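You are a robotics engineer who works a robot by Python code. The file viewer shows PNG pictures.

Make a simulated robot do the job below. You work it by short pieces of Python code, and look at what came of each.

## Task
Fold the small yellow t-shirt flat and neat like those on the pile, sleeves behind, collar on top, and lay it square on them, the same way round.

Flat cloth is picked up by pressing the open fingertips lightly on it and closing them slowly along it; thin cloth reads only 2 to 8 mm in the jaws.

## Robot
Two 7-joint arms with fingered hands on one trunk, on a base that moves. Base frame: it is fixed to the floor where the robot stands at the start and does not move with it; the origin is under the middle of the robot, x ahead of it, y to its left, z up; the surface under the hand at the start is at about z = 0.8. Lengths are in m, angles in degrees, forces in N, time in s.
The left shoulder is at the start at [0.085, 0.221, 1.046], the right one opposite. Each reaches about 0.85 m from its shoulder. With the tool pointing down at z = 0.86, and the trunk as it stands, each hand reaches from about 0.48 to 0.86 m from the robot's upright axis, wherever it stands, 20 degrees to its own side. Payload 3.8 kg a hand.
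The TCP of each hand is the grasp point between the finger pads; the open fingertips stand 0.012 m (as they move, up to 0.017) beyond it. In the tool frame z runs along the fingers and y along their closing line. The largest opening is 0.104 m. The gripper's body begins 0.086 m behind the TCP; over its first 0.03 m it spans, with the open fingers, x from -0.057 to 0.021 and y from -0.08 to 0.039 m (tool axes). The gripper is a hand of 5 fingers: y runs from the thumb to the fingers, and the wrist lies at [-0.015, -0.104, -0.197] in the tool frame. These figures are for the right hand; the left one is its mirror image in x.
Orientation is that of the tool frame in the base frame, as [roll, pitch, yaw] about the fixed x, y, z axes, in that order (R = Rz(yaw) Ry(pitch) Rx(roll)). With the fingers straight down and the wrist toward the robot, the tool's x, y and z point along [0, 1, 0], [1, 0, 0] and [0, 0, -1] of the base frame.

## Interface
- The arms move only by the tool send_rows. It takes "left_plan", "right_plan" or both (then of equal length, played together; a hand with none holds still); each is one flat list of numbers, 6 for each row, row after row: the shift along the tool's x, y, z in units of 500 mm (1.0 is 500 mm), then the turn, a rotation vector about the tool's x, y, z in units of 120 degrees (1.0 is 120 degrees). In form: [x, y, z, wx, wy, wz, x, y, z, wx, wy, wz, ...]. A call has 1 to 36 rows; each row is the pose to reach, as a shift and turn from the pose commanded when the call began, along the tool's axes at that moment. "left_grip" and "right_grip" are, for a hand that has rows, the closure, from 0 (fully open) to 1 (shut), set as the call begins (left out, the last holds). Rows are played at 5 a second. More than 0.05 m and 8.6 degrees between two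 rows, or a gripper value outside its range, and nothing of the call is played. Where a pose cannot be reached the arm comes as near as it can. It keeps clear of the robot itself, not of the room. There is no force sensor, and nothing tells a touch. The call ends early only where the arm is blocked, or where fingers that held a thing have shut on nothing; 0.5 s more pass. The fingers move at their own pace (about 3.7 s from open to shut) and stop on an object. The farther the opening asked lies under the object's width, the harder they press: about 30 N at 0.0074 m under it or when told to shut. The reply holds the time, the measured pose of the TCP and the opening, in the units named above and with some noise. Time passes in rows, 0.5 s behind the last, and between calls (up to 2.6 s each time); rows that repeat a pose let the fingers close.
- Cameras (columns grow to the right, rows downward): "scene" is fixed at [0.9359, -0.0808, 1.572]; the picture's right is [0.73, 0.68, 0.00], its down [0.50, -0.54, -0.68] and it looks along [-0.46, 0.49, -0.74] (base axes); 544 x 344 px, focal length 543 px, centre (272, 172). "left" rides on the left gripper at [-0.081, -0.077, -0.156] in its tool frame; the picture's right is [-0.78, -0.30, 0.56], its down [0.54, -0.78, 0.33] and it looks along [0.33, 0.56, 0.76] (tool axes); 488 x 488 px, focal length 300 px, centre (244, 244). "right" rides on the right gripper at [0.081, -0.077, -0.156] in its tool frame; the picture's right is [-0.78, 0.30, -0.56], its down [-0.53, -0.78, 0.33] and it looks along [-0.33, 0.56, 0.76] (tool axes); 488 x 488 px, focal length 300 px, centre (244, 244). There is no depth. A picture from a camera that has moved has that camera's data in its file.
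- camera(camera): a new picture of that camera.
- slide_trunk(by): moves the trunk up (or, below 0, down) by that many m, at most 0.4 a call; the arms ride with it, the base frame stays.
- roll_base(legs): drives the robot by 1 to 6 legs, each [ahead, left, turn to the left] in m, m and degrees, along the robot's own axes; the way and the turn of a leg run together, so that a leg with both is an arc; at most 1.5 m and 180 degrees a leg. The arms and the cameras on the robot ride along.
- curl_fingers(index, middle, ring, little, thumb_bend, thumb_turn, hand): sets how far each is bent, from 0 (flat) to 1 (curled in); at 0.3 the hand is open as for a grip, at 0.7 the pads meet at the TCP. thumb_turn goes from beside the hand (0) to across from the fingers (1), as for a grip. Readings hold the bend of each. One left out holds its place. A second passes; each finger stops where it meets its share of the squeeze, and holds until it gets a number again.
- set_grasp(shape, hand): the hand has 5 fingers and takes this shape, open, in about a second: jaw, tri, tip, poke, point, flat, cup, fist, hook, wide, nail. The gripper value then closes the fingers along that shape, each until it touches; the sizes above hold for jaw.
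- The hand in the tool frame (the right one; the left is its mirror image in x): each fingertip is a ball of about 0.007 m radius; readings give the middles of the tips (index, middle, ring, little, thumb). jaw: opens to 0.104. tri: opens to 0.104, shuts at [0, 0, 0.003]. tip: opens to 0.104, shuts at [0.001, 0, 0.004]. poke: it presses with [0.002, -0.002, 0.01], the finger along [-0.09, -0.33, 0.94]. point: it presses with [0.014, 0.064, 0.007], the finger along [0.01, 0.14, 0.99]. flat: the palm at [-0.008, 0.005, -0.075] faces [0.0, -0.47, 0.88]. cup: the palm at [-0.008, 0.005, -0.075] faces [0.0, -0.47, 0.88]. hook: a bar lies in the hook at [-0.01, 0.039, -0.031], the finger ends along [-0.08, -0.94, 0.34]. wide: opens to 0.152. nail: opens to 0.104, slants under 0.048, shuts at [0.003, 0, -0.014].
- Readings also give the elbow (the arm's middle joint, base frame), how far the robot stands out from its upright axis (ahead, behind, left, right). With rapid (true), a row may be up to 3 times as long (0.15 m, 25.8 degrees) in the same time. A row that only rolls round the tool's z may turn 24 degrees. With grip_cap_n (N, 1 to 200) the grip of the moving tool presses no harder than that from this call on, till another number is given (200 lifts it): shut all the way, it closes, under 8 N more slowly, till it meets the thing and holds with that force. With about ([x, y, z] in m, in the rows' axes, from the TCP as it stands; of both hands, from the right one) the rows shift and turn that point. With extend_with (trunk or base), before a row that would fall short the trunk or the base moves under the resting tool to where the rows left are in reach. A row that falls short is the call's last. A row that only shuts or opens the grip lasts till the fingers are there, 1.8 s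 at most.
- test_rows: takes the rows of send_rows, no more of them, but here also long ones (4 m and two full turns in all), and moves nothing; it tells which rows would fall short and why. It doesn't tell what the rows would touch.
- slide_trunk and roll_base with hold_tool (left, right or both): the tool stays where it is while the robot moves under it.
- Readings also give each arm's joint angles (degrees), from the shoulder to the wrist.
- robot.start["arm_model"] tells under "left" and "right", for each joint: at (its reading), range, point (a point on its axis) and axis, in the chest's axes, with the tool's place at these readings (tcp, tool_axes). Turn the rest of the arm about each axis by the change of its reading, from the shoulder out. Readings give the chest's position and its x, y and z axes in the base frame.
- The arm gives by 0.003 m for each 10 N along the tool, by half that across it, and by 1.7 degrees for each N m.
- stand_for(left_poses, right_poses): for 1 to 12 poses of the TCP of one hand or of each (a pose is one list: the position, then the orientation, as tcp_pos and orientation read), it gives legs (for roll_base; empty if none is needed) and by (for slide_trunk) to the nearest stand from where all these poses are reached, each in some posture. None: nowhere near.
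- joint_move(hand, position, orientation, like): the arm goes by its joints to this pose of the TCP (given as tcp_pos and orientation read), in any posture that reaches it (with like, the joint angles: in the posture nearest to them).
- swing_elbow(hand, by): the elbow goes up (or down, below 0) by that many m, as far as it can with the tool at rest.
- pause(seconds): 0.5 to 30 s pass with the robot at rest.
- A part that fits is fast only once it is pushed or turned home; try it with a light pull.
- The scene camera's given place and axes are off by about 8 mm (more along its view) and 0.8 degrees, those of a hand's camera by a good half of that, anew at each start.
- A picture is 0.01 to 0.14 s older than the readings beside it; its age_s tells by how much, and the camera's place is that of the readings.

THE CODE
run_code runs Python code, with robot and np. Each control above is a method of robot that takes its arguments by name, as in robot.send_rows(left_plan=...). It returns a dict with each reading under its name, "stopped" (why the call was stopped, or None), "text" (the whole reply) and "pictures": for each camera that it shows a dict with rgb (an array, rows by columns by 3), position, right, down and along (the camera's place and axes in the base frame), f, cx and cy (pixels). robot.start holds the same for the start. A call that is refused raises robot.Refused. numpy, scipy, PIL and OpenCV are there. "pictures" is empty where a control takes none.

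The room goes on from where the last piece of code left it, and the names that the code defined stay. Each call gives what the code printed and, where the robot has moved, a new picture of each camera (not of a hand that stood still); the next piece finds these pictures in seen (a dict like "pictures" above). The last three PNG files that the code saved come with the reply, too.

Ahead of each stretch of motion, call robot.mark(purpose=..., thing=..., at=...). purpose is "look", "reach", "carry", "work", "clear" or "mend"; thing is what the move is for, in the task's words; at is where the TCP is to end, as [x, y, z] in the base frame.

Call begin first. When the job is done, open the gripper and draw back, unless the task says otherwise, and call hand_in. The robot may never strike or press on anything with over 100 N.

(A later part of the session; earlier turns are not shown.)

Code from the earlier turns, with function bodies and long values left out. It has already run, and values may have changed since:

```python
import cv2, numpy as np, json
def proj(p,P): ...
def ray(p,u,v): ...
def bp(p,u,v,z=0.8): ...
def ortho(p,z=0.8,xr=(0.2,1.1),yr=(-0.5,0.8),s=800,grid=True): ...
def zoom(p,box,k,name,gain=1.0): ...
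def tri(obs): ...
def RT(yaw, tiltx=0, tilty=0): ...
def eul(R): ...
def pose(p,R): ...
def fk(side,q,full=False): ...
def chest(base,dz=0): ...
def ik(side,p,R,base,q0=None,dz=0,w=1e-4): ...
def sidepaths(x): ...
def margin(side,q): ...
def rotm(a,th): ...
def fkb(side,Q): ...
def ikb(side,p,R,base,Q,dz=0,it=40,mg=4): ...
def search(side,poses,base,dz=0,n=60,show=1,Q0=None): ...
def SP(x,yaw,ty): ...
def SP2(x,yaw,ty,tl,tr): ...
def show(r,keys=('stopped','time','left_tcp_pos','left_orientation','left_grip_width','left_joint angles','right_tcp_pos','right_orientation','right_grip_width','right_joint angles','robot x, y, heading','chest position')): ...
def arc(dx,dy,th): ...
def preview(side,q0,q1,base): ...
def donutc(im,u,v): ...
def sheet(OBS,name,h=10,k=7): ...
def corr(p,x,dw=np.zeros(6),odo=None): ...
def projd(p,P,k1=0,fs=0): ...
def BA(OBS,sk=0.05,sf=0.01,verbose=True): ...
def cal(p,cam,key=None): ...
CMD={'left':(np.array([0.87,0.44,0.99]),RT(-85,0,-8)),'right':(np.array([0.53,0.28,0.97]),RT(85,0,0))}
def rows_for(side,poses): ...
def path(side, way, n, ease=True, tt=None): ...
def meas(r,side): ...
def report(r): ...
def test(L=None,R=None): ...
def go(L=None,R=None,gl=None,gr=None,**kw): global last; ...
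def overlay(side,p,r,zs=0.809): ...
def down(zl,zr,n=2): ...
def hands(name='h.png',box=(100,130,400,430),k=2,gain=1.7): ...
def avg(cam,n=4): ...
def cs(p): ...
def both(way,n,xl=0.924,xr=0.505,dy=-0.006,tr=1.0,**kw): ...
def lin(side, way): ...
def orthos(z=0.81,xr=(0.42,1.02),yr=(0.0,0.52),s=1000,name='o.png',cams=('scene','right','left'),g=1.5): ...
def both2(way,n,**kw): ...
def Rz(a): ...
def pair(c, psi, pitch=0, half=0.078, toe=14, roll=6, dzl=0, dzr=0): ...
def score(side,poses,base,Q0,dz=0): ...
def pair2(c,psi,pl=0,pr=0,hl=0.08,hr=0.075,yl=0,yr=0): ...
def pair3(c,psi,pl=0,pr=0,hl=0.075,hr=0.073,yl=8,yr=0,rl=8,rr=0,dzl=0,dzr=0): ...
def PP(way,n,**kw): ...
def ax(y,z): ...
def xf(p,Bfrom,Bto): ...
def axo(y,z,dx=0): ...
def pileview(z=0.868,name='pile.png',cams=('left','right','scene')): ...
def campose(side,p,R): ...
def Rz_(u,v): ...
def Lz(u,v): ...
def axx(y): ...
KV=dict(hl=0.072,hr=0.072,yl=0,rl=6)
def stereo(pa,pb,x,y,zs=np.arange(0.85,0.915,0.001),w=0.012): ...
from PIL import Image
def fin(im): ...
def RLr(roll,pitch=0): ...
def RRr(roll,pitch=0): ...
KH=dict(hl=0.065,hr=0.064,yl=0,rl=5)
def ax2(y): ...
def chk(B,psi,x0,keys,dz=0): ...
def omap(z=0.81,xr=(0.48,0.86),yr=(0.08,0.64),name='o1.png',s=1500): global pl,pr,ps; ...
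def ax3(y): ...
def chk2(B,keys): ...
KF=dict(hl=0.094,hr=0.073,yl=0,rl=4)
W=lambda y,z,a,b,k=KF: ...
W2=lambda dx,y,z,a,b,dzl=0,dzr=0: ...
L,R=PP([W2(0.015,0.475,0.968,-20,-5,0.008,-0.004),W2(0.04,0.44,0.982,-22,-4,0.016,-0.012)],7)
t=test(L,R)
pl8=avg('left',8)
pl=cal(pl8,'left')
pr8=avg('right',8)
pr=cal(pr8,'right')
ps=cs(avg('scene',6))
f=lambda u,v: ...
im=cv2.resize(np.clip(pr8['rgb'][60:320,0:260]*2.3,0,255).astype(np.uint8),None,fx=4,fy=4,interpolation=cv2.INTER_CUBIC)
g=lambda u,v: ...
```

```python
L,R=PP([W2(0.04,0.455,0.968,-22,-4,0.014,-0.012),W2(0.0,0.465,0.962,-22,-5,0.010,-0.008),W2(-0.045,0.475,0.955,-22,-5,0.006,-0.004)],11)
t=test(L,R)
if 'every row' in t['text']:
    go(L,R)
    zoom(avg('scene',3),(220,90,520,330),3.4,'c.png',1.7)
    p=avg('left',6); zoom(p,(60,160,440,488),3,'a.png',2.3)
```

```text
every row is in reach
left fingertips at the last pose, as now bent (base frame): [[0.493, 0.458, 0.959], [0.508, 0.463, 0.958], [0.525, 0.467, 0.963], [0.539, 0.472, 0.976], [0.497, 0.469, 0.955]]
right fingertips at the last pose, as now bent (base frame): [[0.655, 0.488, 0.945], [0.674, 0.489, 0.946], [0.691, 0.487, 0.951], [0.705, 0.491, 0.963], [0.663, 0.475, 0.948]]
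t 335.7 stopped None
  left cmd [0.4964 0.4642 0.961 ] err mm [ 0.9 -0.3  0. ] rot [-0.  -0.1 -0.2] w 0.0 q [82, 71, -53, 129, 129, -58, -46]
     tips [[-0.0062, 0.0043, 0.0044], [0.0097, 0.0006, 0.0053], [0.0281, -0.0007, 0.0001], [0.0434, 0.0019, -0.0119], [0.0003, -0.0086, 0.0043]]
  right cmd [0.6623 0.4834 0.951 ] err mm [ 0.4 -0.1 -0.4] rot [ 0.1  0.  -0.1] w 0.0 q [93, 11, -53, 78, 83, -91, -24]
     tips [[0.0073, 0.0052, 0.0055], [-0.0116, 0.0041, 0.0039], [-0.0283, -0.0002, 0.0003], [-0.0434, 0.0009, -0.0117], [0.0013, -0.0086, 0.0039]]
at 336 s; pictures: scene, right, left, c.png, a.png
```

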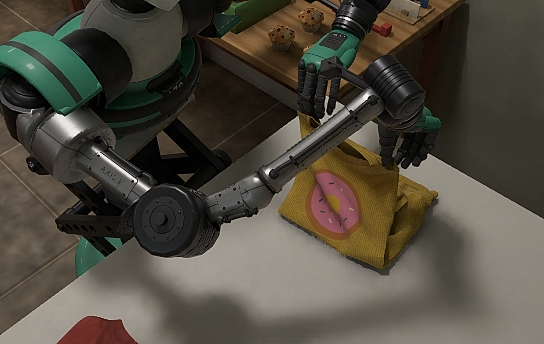

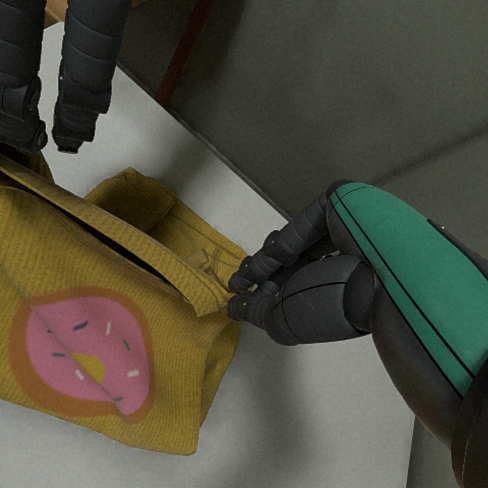

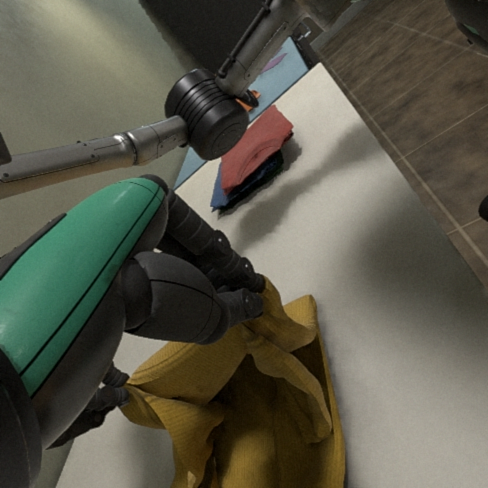

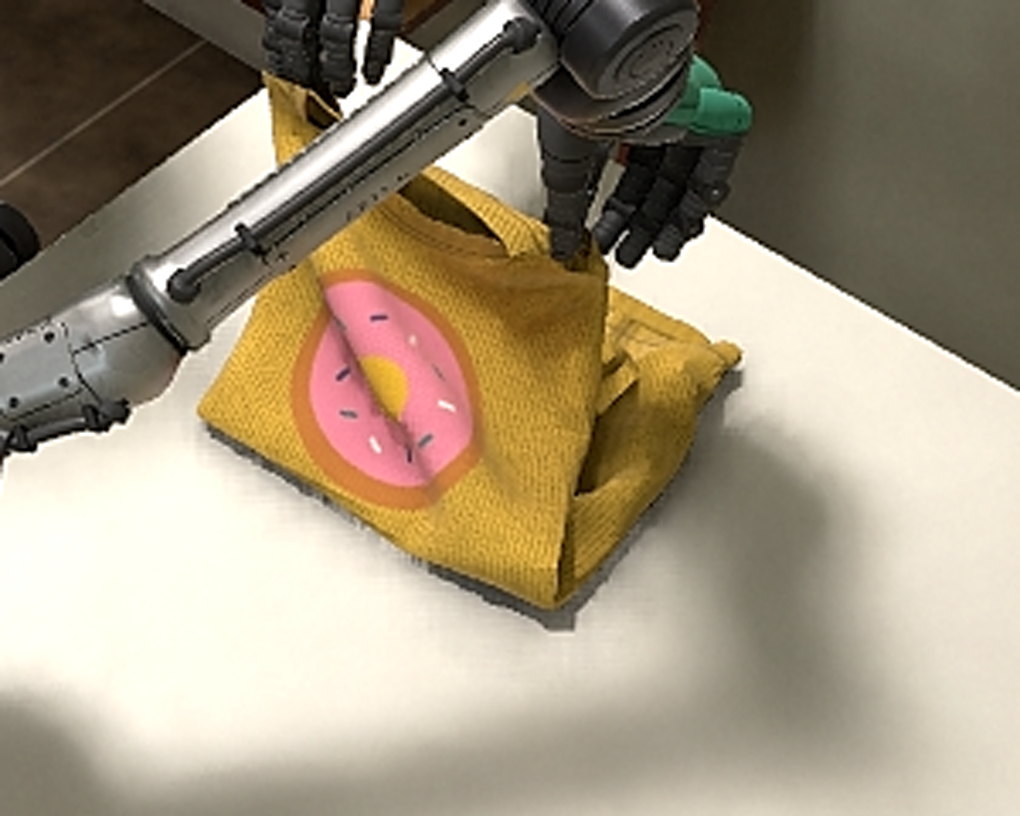

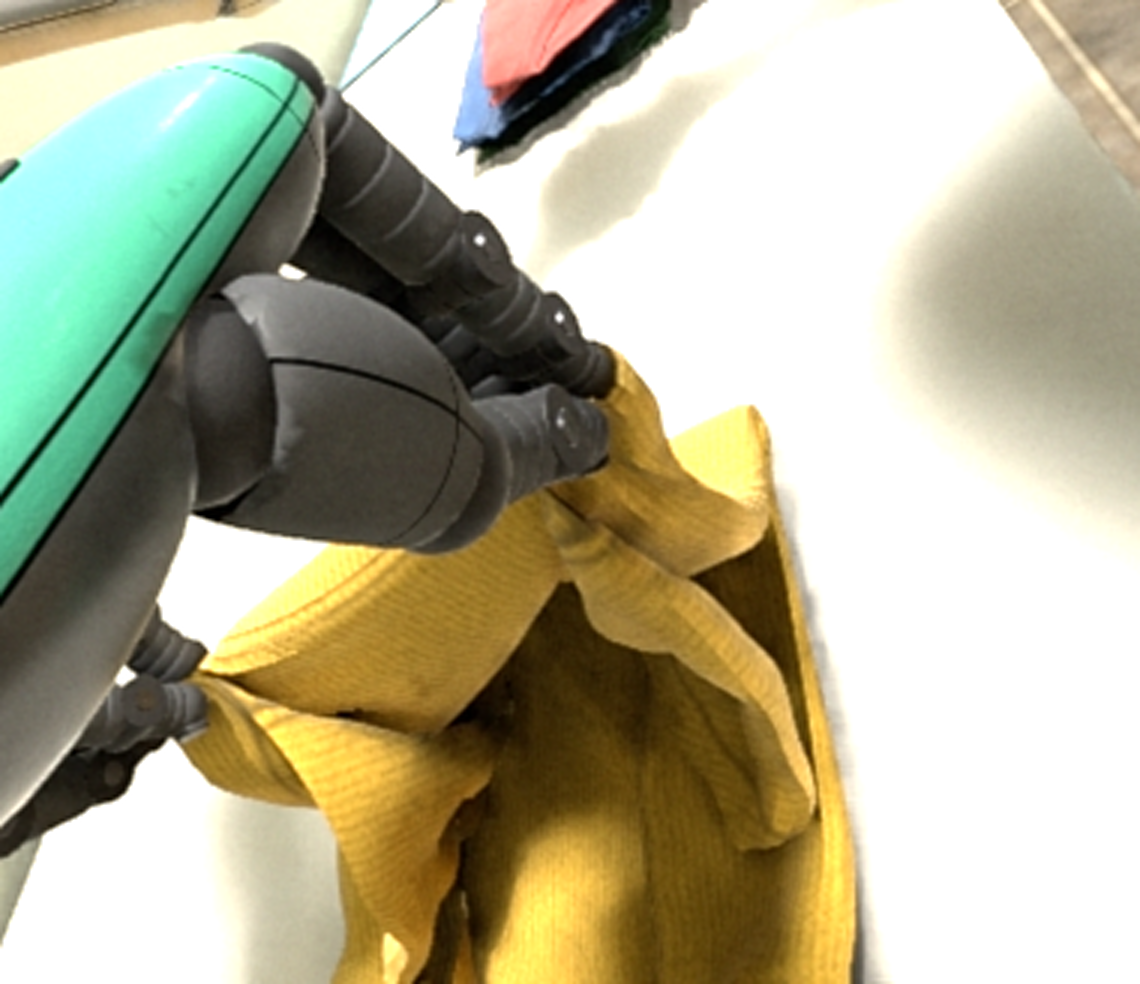

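```python
def RLf(p,r=4): return pair3((0.6,0,0.9),96.6,p,0,hl=0.08,hr=0.08,yl=0,rl=r)[0][1]
def RRf(p,r=0): return pair3((0.6,0,0.9),96.6,0,p,hl=0.08,hr=0.08,yl=0,rl=0,rr=r)[1][1]
L=path('left',[((0.515,0.445,0.998),RLf(-22)),((0.58,0.432,1.006),RLf(-22,8)),((0.632,0.435,0.995),RLf(-22,12))],11)
R=path('right',[((0.675,0.455,0.992),RRf(-4)),((0.72,0.445,1.0),RRf(-4)),((0.758,0.445,0.995),RRf(-4))],11)
t=test(L,R)
if 'every row' in t['text']:
    go(L,R)
    zoom(avg('scene',3),(220,90,520,330),3.4,'c.png',1.7)
    pl8=avg('left',6); zoom(pl8,(60,160,460,488),3,'a.png',2.3); pl=cal(pl8,'left')
```

```text
every row is in reach
left fingertips at the last pose, as now bent (base frame): [[0.629, 0.428, 0.992], [0.644, 0.434, 0.994], [0.66, 0.439, 1.001], [0.672, 0.444, 1.015], [0.633, 0.44, 0.989]]
right fingertips at the last pose, as now bent (base frame): [[0.751, 0.449, 0.989], [0.77, 0.45, 0.99], [0.786, 0.449, 0.995], [0.801, 0.452, 1.007], [0.758, 0.436, 0.991]]
t 338.5 stopped None
  left cmd [0.632 0.435 0.995] err mm [ 1.5 -0.9  0.2] rot [-0.1  0.  -0.1] w 0.0 q [93, 47, -59, 104, 117, -60, -45]
     tips [[-0.0067, 0.0038, 0.0043], [0.0097, 0.0006, 0.0053], [0.0281, -0.0007, 0.0001], [0.0434, 0.0019, -0.0119], [0.0003, -0.0086, 0.0043]]
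  right cmd [0.758 0.445 0.995] err mm [ 0.7 -0.4 -1. ] rot [-0.1  0.1 -0.1] w 0.0 q [104, 6, -49, 47, 84, -96, -44]
     tips [[0.0073, 0.0052, 0.0055], [-0.0116, 0.0041, 0.0039], [-0.0283, -0.0002, 0.0003], [-0.0434, 0.0009, -0.0117], [0.0013, -0.0086, 0.0039]]
at 341 s; pictures: scene, right, left, c.png, a.png
```

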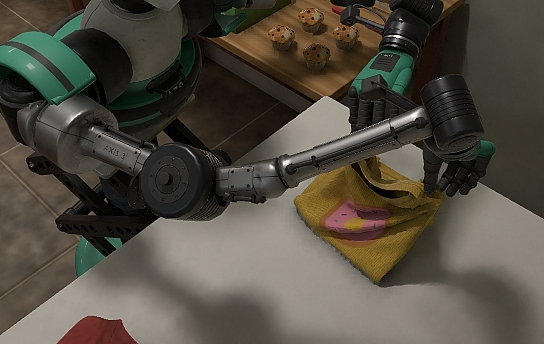

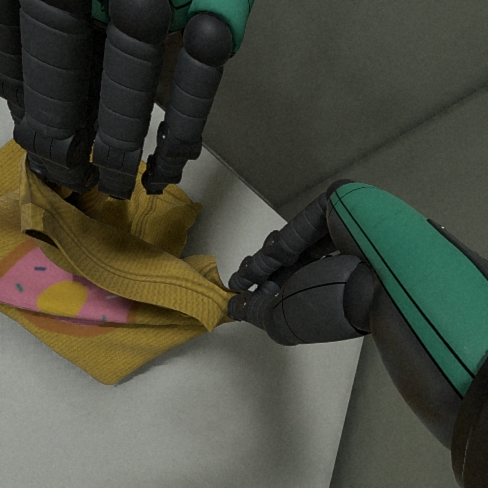

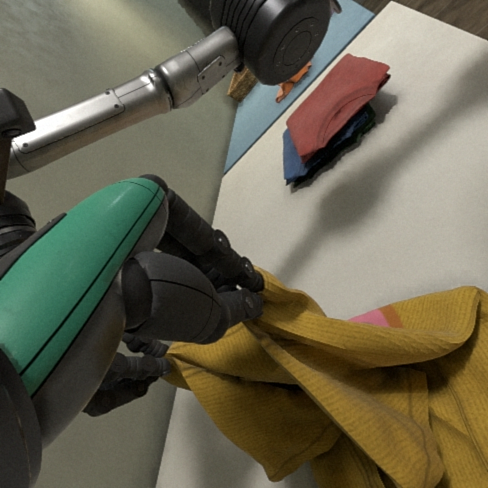

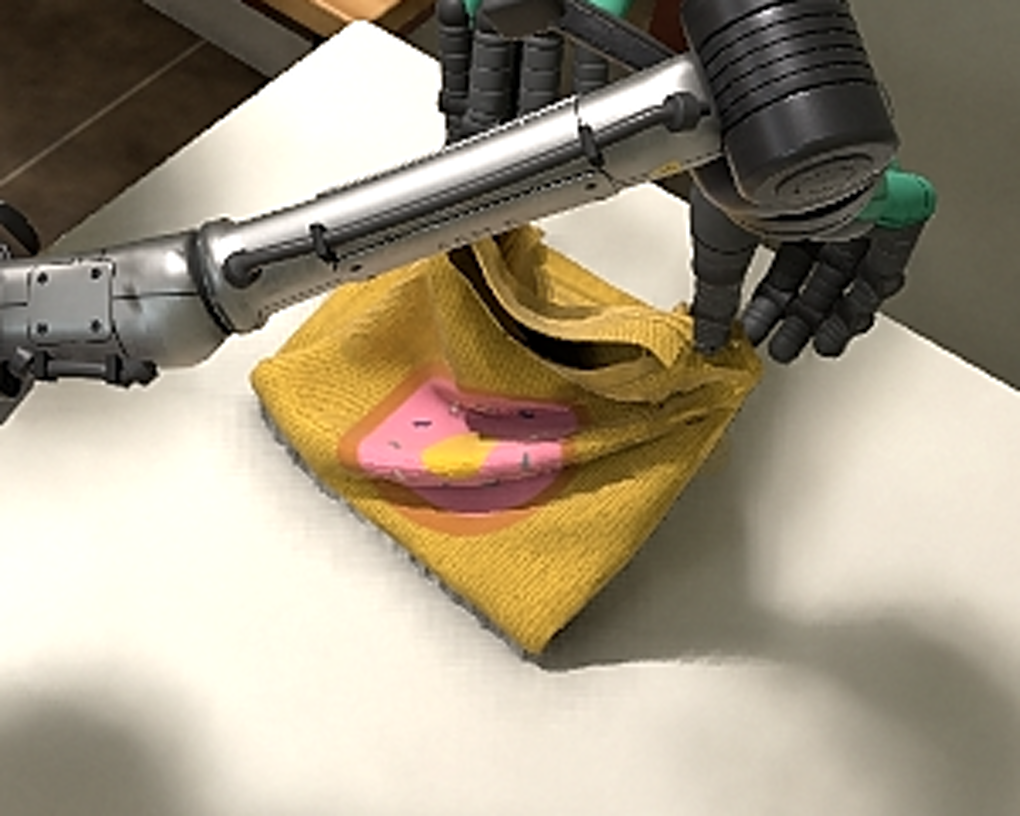

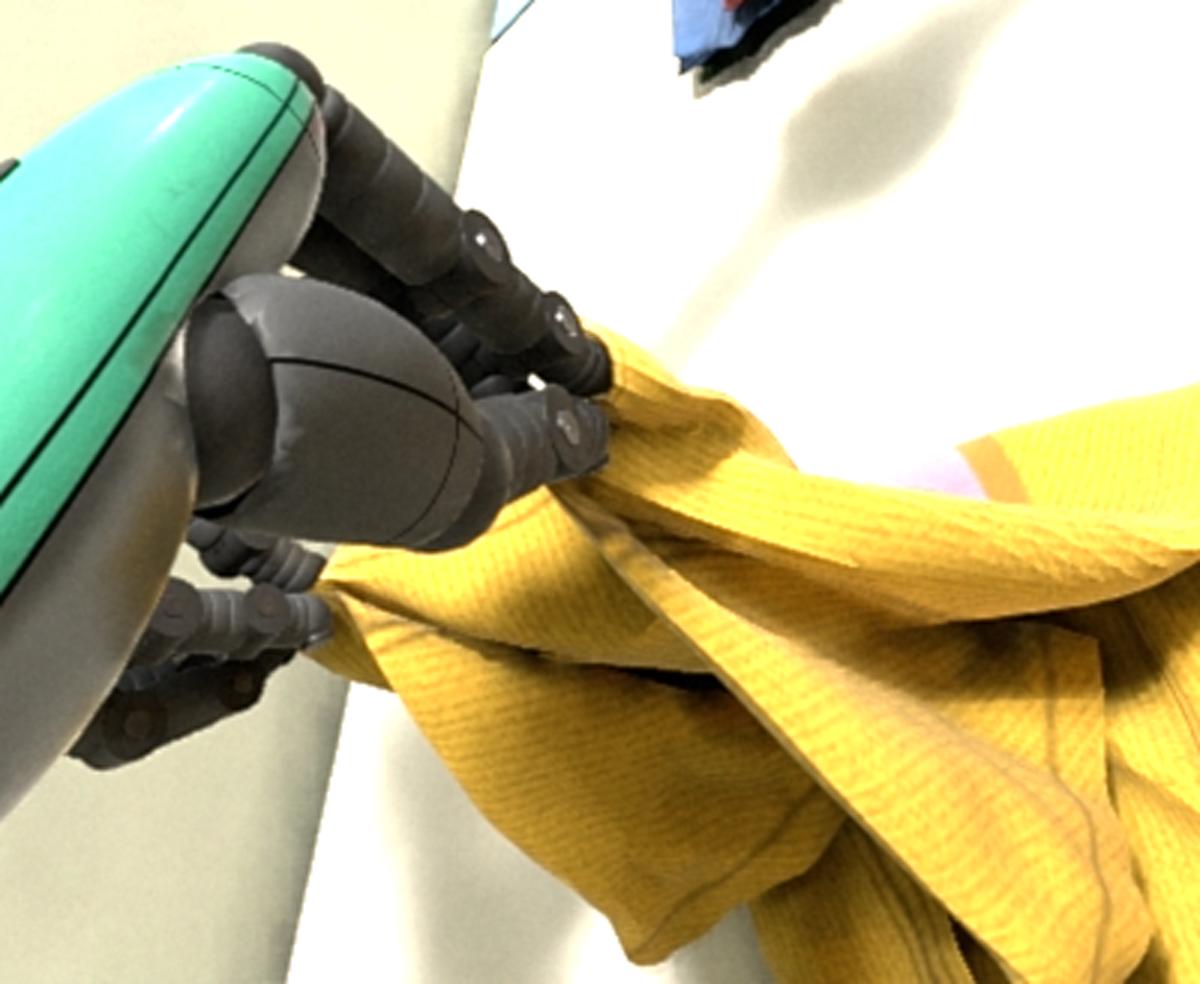

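```python
for nm,uv in [('cuff low',(1097,640)),('cuff mid',(1150,930)),('tip',(1080,1010)),('far tip',(635,962)),('far cuff',(835,830))]:
    print(nm,[np.round(bp(pl,*f(*uv),z),3).tolist() for z in (0.83,0.85,0.87,0.89)])
```

```text
cuff low [[0.604, 0.436, 0.83], [0.597, 0.444, 0.85], [0.59, 0.452, 0.87], [0.582, 0.461, 0.89]]
cuff mid [[0.615, 0.497, 0.83], [0.607, 0.501, 0.85], [0.599, 0.504, 0.87], [0.59, 0.508, 0.89]]
tip [[0.636, 0.511, 0.83], [0.626, 0.513, 0.85], [0.616, 0.516, 0.87], [0.606, 0.518, 0.89]]
far tip [[0.78, 0.495, 0.83], [0.759, 0.498, 0.85], [0.739, 0.502, 0.87], [0.718, 0.506, 0.89]]
far cuff [[0.695, 0.468, 0.83], [0.681, 0.474, 0.85], [0.666, 0.479, 0.87], [0.652, 0.485, 0.89]]
at 341 s; pictures: none, as the robot has not moved
```

```python
L=path('left',[((0.634,0.455,0.963),RLf(-22,10)),((0.585,0.478,0.945),RLf(-22,7)),((0.528,0.515,0.91),RLf(-24,4))],13,tt=[0,0.3,0.62,1])
R=path('right',[((0.755,0.45,0.993),RRf(-4)),((0.712,0.452,0.992),RRf(-4)),((0.652,0.458,0.985),RRf(-4))],13,tt=[0,0.3,0.62,1])
t=test(L,R)
if 'every row' in t['text']:
    go(L,R)
    zoom(avg('scene',3),(220,90,520,330),3.4,'c.png',1.7)
    pl8=avg('left',6); zoom(pl8,(40,160,440,488),3,'a.png',2.3); pl=cal(pl8,'left')
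```

```text
every row is in reach
left fingertips at the last pose, as now bent (base frame): [[0.523, 0.508, 0.908], [0.54, 0.514, 0.907], [0.557, 0.518, 0.912], [0.571, 0.523, 0.925], [0.529, 0.52, 0.904]]
right fingertips at the last pose, as now bent (base frame): [[0.645, 0.462, 0.98], [0.664, 0.464, 0.981], [0.68, 0.462, 0.985], [0.695, 0.465, 0.997], [0.653, 0.449, 0.982]]
t 343.7 stopped None
  left cmd [0.528 0.515 0.91 ] err mm [ 1.8 -0.9  0.8] rot [ 0.4 -0.2 -0.1] w 0.0 q [74, 73, -55, 119, 134, -60, -63]
     tips [[-0.0067, 0.0038, 0.0043], [0.0097, 0.0006, 0.0053], [0.0281, -0.0007, 0.0001], [0.0434, 0.0019, -0.0119], [0.0003, -0.0086, 0.0043]]
  right cmd [0.652 0.458 0.985] err mm [ 0.1 -0.2 -0.7] rot [-0.2 -0.  -0.2] w 0.0 q [94, 15, -50, 83, 85, -95, -21]
     tips [[0.0073, 0.0052, 0.0055], [-0.0116, 0.0041, 0.0039], [-0.0283, -0.0002, 0.0003], [-0.0434, 0.0009, -0.0117], [0.0013, -0.0086, 0.0039]]
at 345 s; pictures: scene, right, left, c.png, a.png
```

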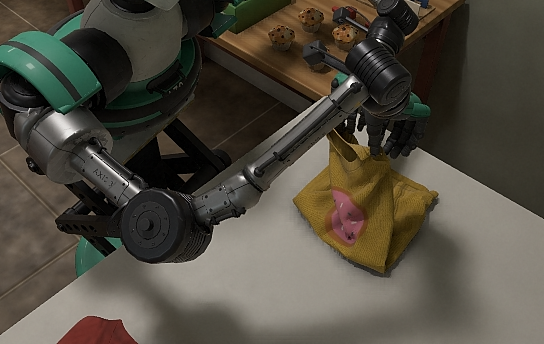

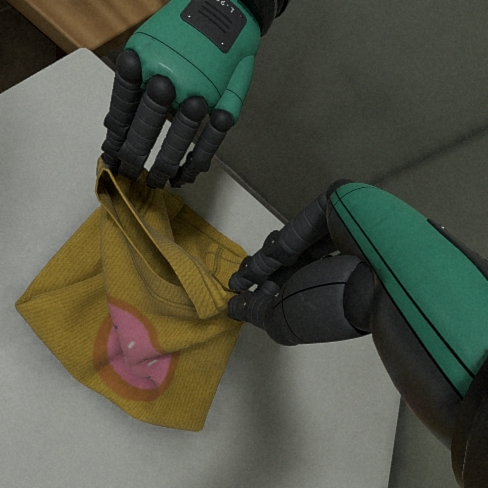

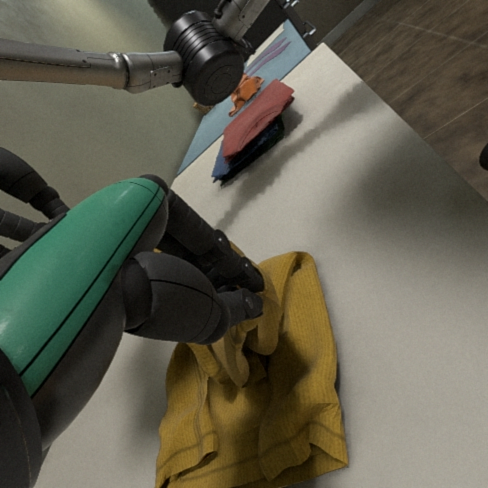

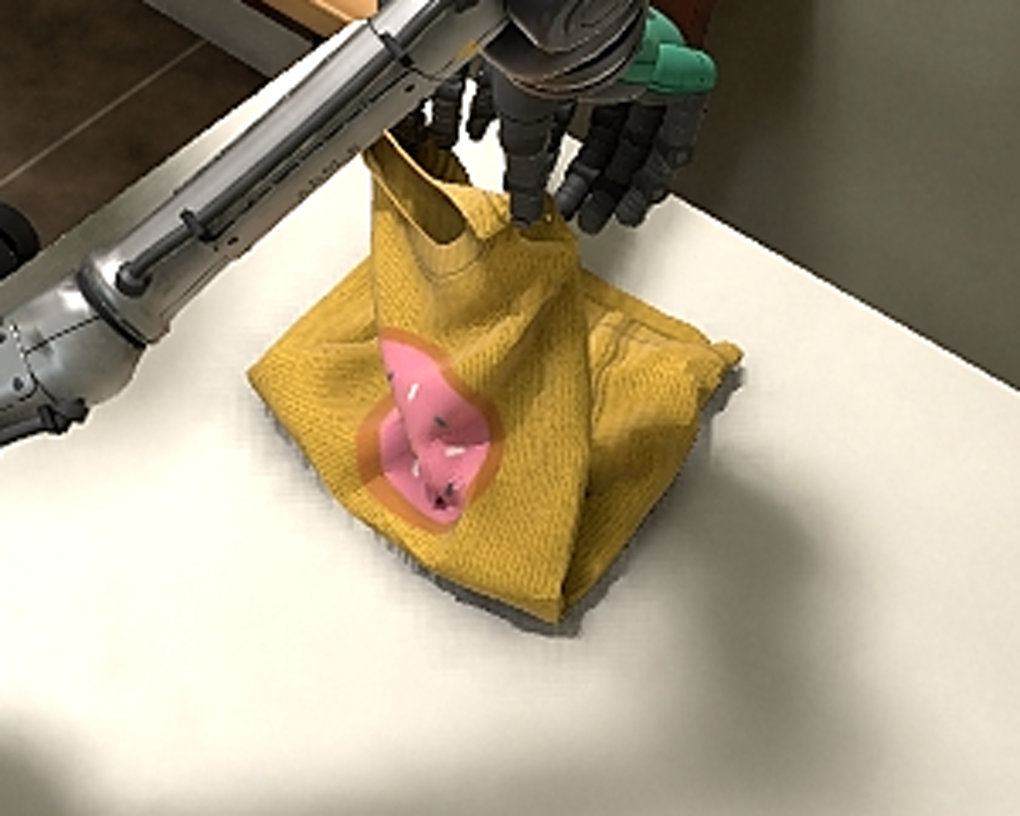

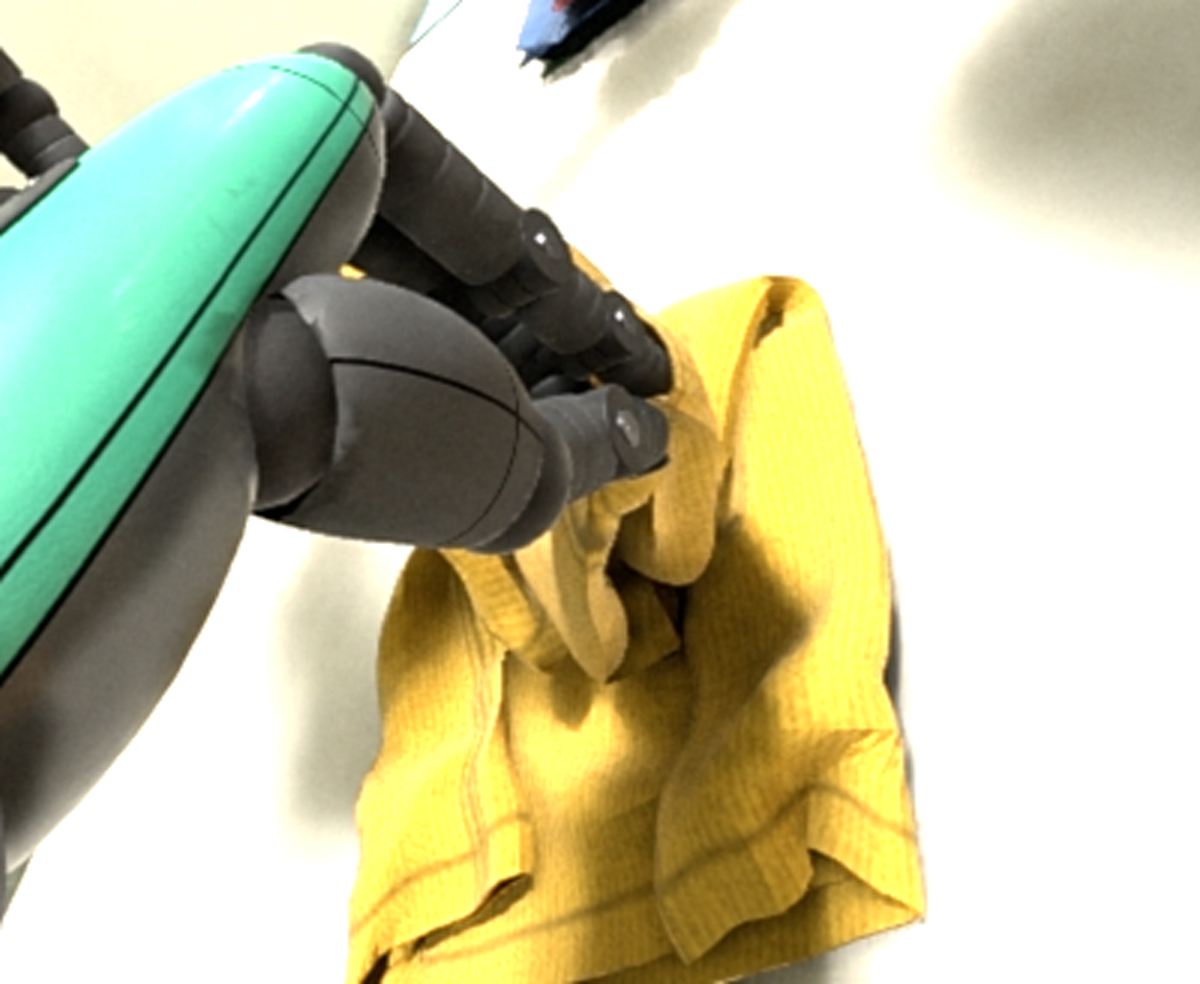

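```python
ps=cs(avg('scene',6)); pr=cal(avg('right',4),'right'); f=lambda u,v:(40+u/3,160+v/3)
print('fold near',tri([(pl,*f(790,277)),(ps,*g(248,373)),(pr,15,305)]))
print('fold far',tri([(ps,*g(558,622)),(pr,202,431)]))
print('hem near',np.round(bp(pl,*f(923,918),0.806),3),'hem far',np.round(bp(ps,*g(742,352),0.812),3),'hem mid',np.round(bp(pl,*f(720,985),0.806),3))
```

```text
fold near (array([0.5387, 0.3904, 0.8186]), [array([-1.1,  2.5]), array([-0.7, -0.8]), array([-2.3,  1.2])])
fold far (array([0.7511, 0.3799, 0.8211]), [array([ 1.4, -0.4]), array([-2.2,  1.1])])
hem near [0.533 0.579 0.806] hem far [0.72  0.589 0.812] hem mid [0.586 0.586 0.806]
at 345 s; pictures: none, as the robot has not moved
```

```python
L=path('left',[((0.527,0.522,0.905),RLf(-24,4)),((0.524,0.548,0.885),RLf(-25,4)),((0.526,0.575,0.858),RLf(-27,4)),((0.530,0.586,0.838),RLf(-28,4))],16,tt=[0,0.25,0.55,0.82,1])
R=path('right',[((0.646,0.48,0.955),RRf(-4)),((0.678,0.53,0.918),RRf(-6)),((0.692,0.583,0.868),RRf(-7)),((0.697,0.604,0.838),RRf(-7))],16,tt=[0,0.25,0.55,0.82,1])
t=test(L,R)
if 'every row' in t['text']:
    robot.mark(purpose='work',thing='fold the top half of the yellow t-shirt over its lower half',at=[0.613,0.595,0.838])
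    go(L,R)
    zoom(avg('scene',3),(220,90,520,330),3.4,'c.png',1.7)
    pl8=avg('left',6); zoom(pl8,(40,120,440,488),2.8,'a.png',2.0)
    zoom(avg('right',4),(0,120,340,488),2.8,'b.png',2.0)
```

```text
every row is in reach
left fingertips at the last pose, as now bent (base frame): [[0.526, 0.579, 0.836], [0.542, 0.585, 0.836], [0.559, 0.589, 0.84], [0.573, 0.595, 0.853], [0.532, 0.59, 0.831]]
right fingertips at the last pose, as now bent (base frame): [[0.69, 0.608, 0.832], [0.709, 0.609, 0.833], [0.725, 0.607, 0.838], [0.74, 0.612, 0.849], [0.698, 0.595, 0.835]]
t 348.5 stopped None
  left cmd [0.53  0.586 0.838] err mm [ 2.3 -1.   0.7] rot [-0.2 -0.2 -0.3] w 0.0 q [63, 77, -56, 108, 144, -64, -87]
     tips [[-0.0067, 0.0038, 0.0043], [0.0097, 0.0006, 0.0053], [0.0281, -0.0007, 0.0001], [0.0434, 0.0019, -0.0119], [0.0003, -0.0086, 0.0043]]
  right cmd [0.697 0.604 0.838] err mm [ 0.   0.1 -0.6] rot [-0.2  0.1  0. ] w 0.0 q [100, -16, -74, 29, 92, -72, -43]
     tips [[0.0073, 0.0052, 0.0055], [-0.0098, 0.0043, 0.0035], [-0.0283, -0.0002, 0.0003], [-0.0434, 0.0009, -0.0117], [0.0013, -0.0086, 0.0039]]
at 355 s; pictures: scene, right, left, c.png, a.png, b.png
```

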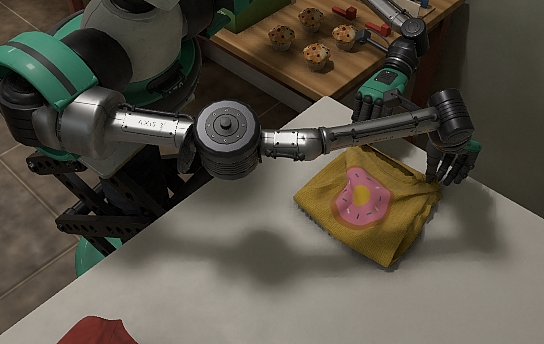

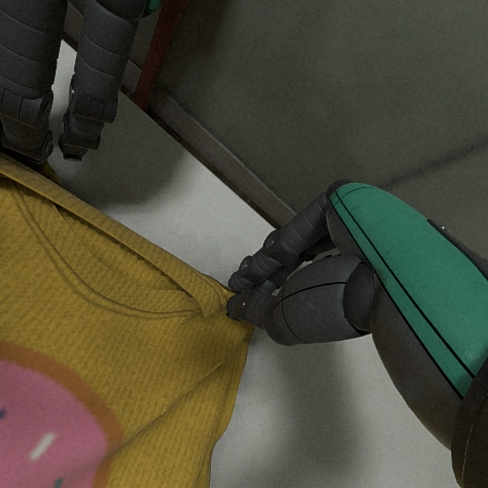

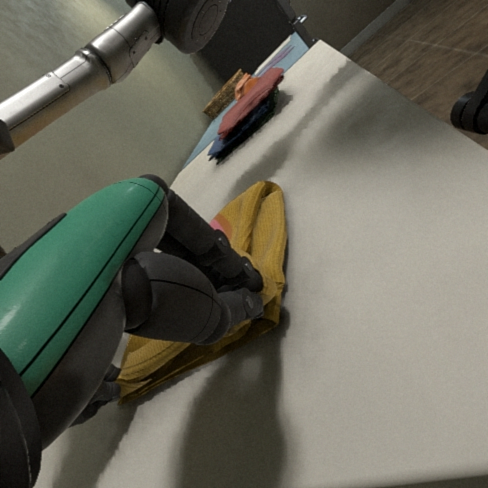

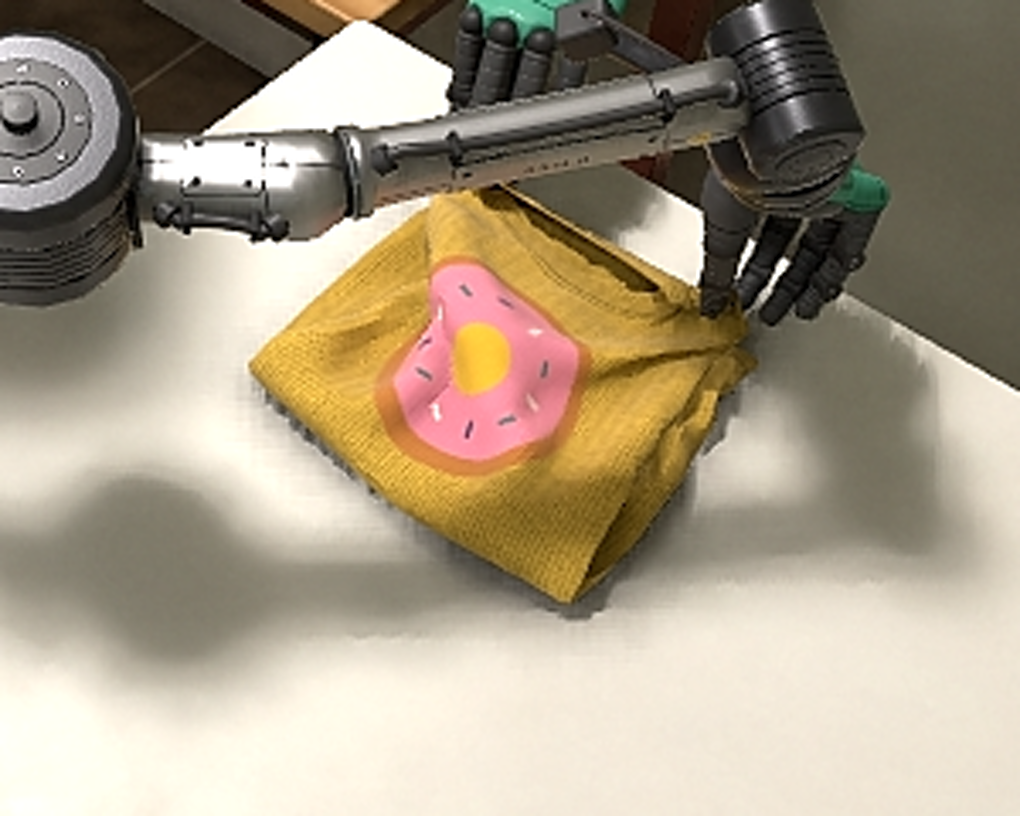

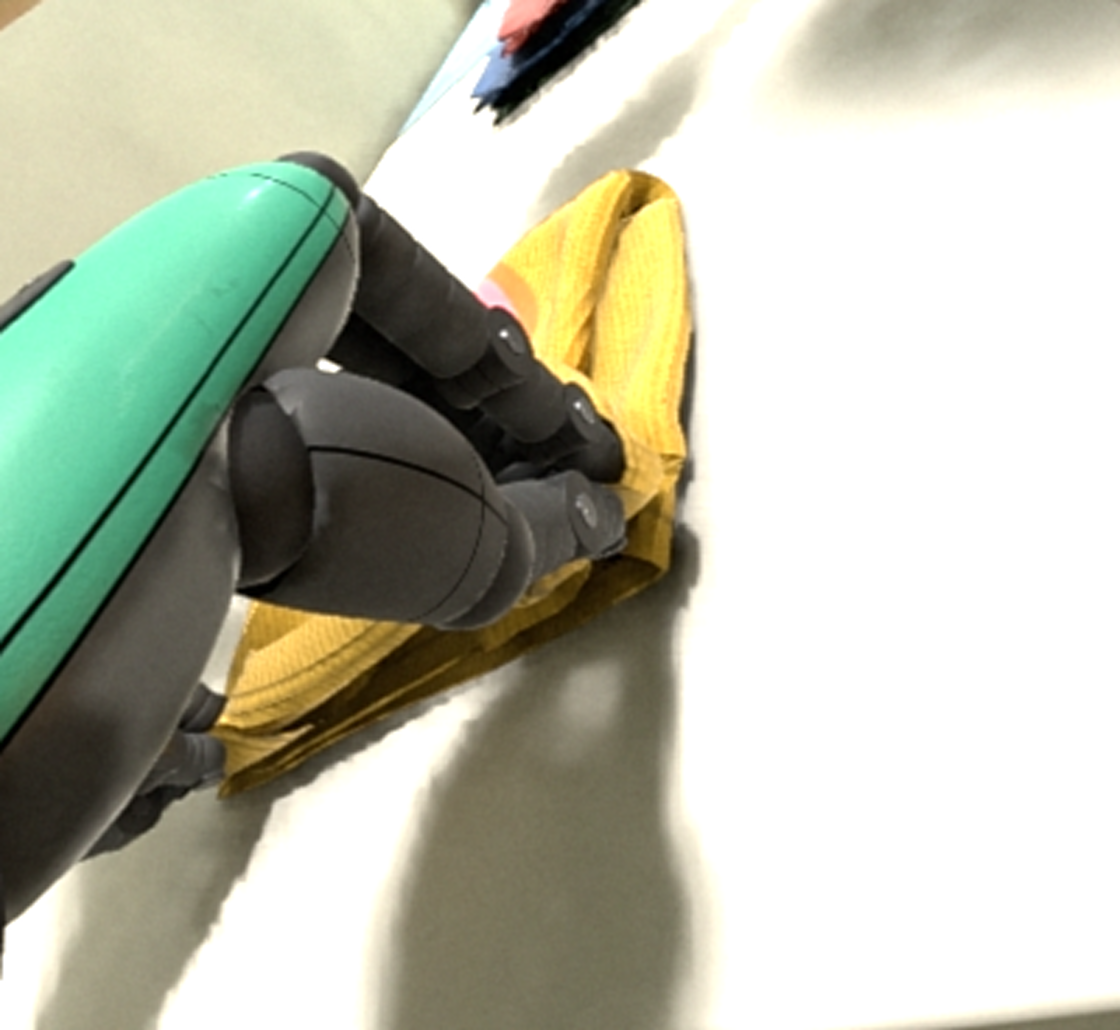

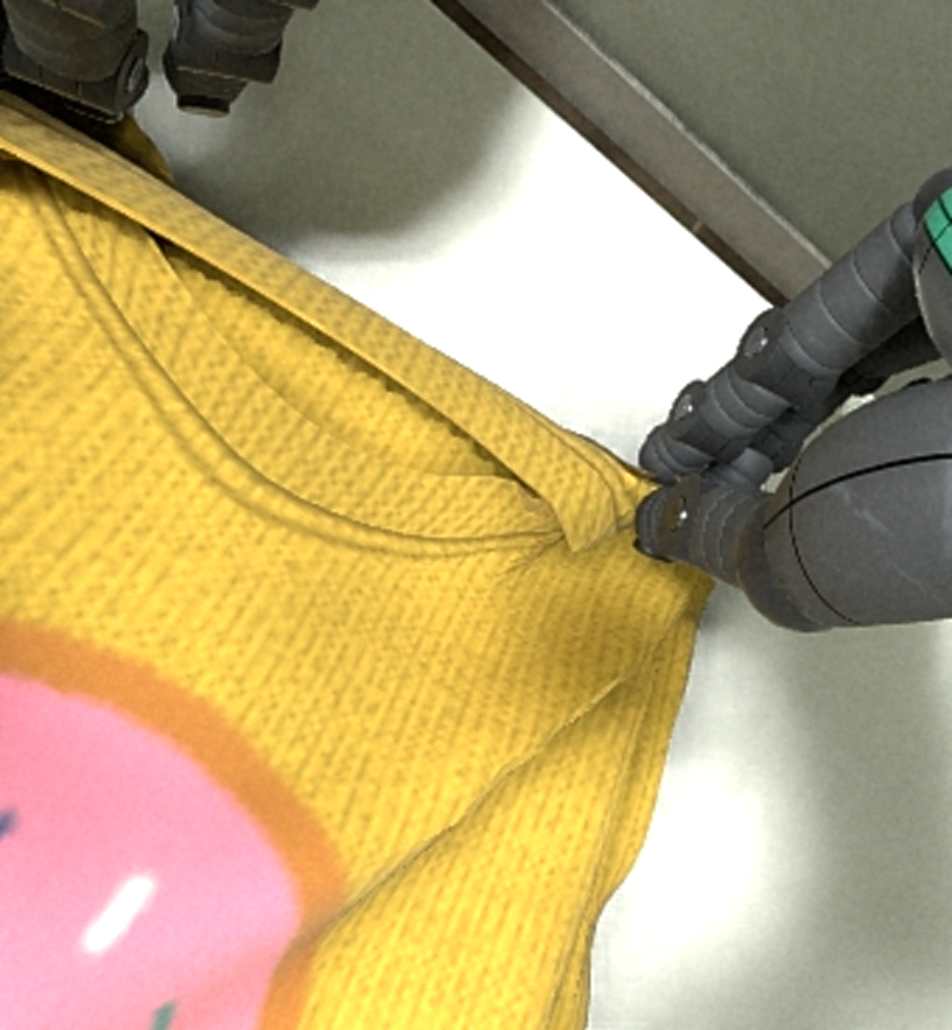

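```python
import inspect
print(KH,KF,KV)
print(CMD)
from PIL import Image
for c in ('scene','left','right'):
    r=robot.camera(camera=c)
    p=r['pictures'][c]; seen[c]=p
    Image.fromarray(p['rgb']).resize((p['rgb'].shape[1]*2,p['rgb'].shape[0]*2),Image.LANCZOS).save(f'{c}_now.png')
print(r['text'])
```

```text
{'hl': 0.065, 'hr': 0.064, 'yl': 0, 'rl': 5} {'hl': 0.094, 'hr': 0.073, 'yl': 0, 'rl': 4} {'hl': 0.072, 'hr': 0.072, 'yl': 0, 'rl': 6}
{'left': (array([0.53 , 0.586, 0.838]), array([[ 0.98718892,  0.10148348,  0.12312246],
       [ 0.14718882, -0.87709609, -0.45720662],
       [ 0.06159131,  0.46947156, -0.88079678]])), 'right': (array([0.697, 0.604, 0.838]), array([[-0.99337277, -0.11408043,  0.01400732],
       [-0.11493715,  0.98596832, -0.12106169],
       [ 0.        , -0.12186934, -0.99254615]]))}
taken
at 355 s; pictures: scene_now.png, left_now.png, right_now.png
```

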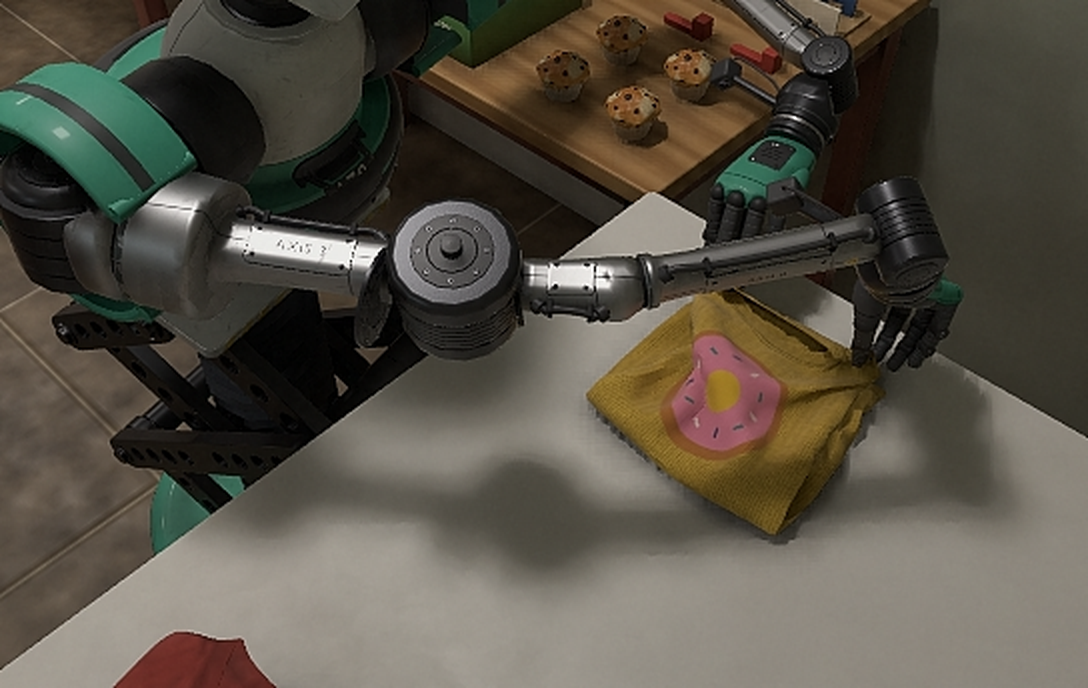

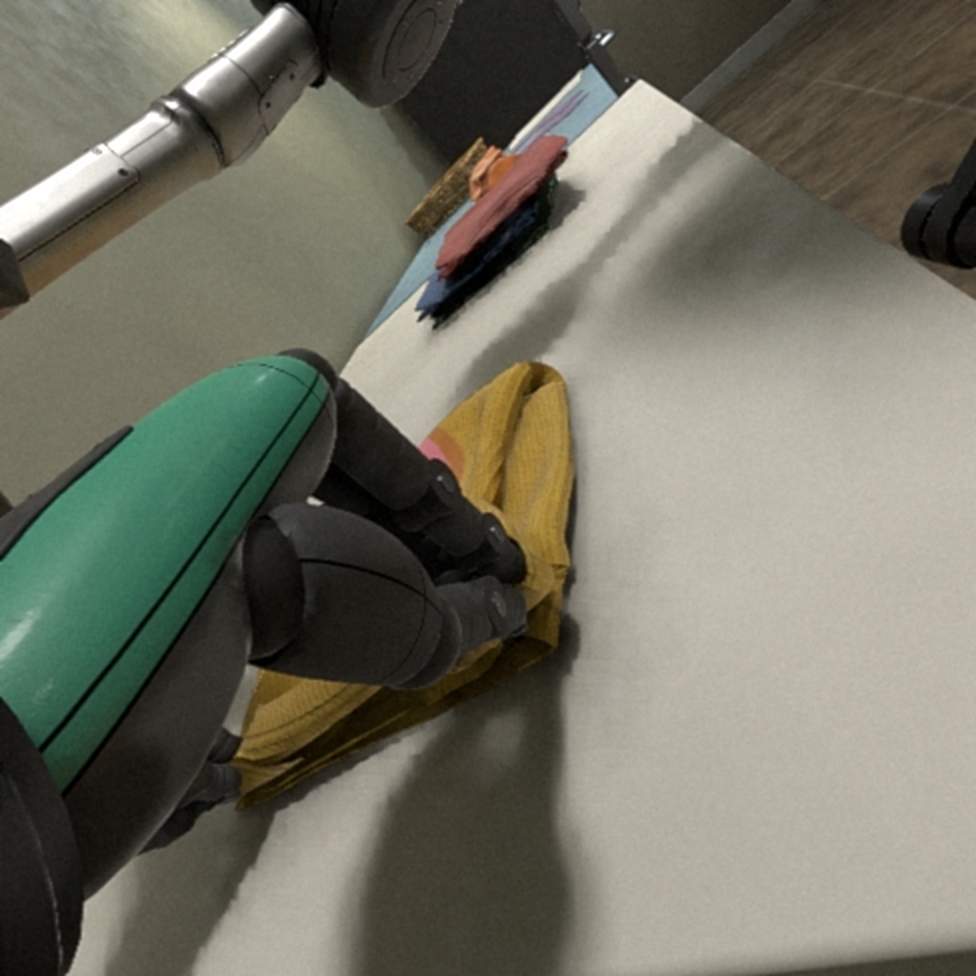

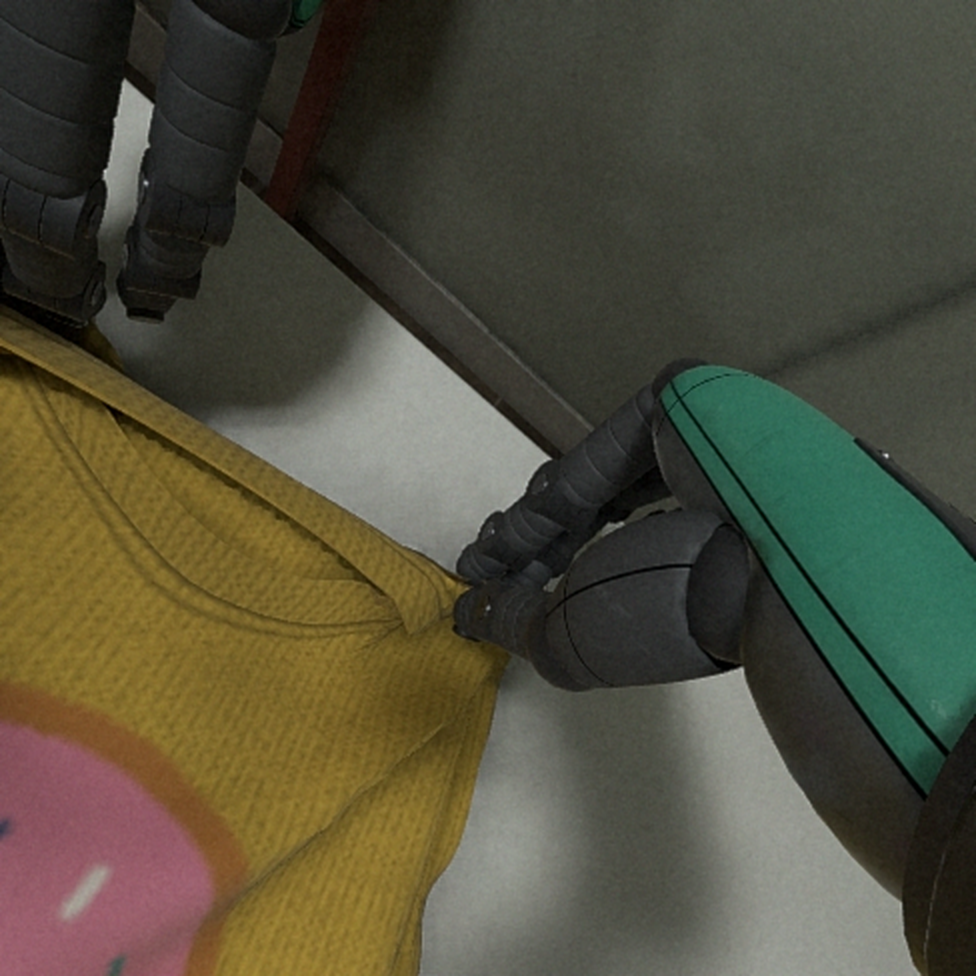

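```python
L=lin('left',[(3,(0.530,0.592,0.840),RLf(-26)),(4,(0.530,0.606,0.846),RLf(-22)),(4,(0.532,0.612,0.875),RLf(-16)),(3,(0.536,0.60,0.91),RLf(-12))])
R=lin('right',[(3,(0.697,0.608,0.840),RRf(-5)),(4,(0.696,0.620,0.846),RRf(-1)),(4,(0.695,0.624,0.875),RRf(3)),(3,(0.692,0.605,0.91),RRf(3))])
t=test(L,R)
if 'every row' in t['text']:
    robot.mark(purpose='clear',thing='small yellow t-shirt',at=[0.536,0.60,0.91])
    r=go(L,R,0.5,0.5)
```

```text
every row is in reach
left fingertips at the last pose, as now bent (base frame): [[0.532, 0.593, 0.906], [0.548, 0.6, 0.907], [0.565, 0.603, 0.912], [0.579, 0.605, 0.926], [0.537, 0.606, 0.905]]
right fingertips at the last pose, as now bent (base frame): [[0.685, 0.61, 0.905], [0.702, 0.611, 0.906], [0.72, 0.609, 0.91], [0.735, 0.611, 0.922], [0.693, 0.597, 0.905]]
t 358.7 stopped None
  left cmd [0.536 0.6   0.91 ] err mm [ 2.  -0.1  0.5] rot [ 0.1 -0.3 -0.3] w 0.0521 q [80, 74, -55, 111, 129, -75, -64]
     tips [[-0.0065, 0.0329, 0.0044], [0.0117, 0.0339, 0.0043], [0.0269, 0.0343, 0.0007], [0.0409, 0.0362, -0.0125], [0.0006, -0.033, 0.0038]]
  right cmd [0.692 0.605 0.91 ] err mm [ 1.2 -0.1 -1.2] rot [-0.2  0.1  0. ] w 0.0515 q [108, -4, -81, 45, 109, -65, -39]
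     tips [[0.0055, 0.0326, 0.0035], [-0.0113, 0.0326, 0.0038], [-0.0271, 0.0338, 0.0006], [-0.0431, 0.0356, -0.0113], [0.0001, -0.0341, 0.0026]]
at 359 s; pictures: scene, right, left
```

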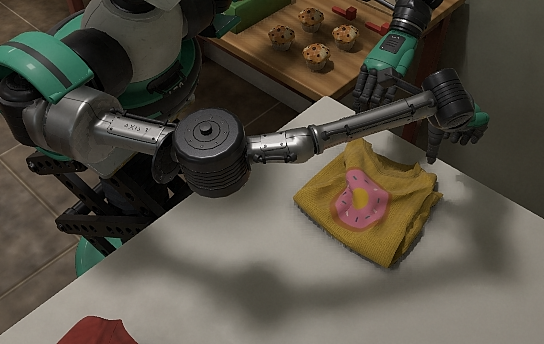

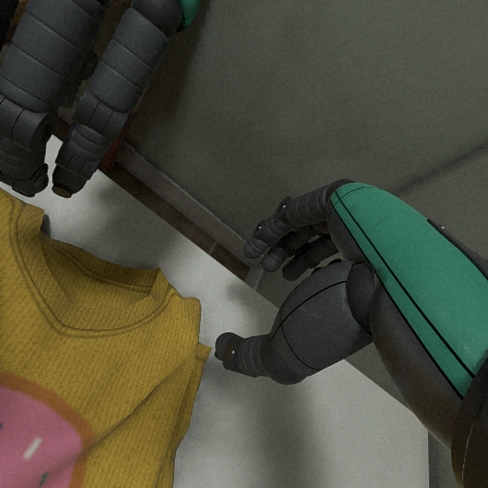

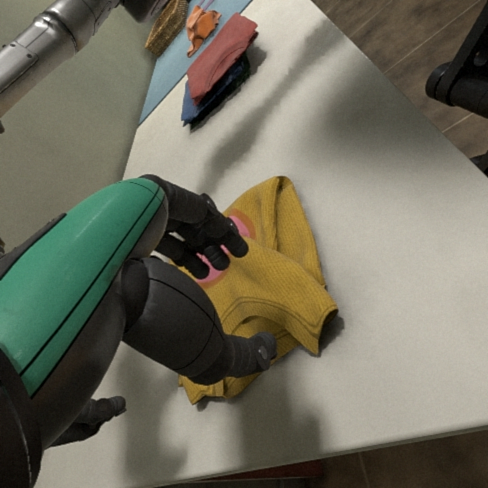

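```python
omap(0.825,(0.48,0.80),(0.33,0.68),s=1500)
im=np.array(Image.open('o1.png')); h=im.shape[0]//3
Image.fromarray(np.hstack([im[:h],im[h:2*h],im[2*h:]])).save('o1.png')
zoom(ps,(280,120,460,280),6,'z1.png',1.7)
zoom(pl,(150,150,380,420),4,'z2.png',1.4)
```

```text
at 359 s; pictures: o1.png, z1.png, z2.png
```

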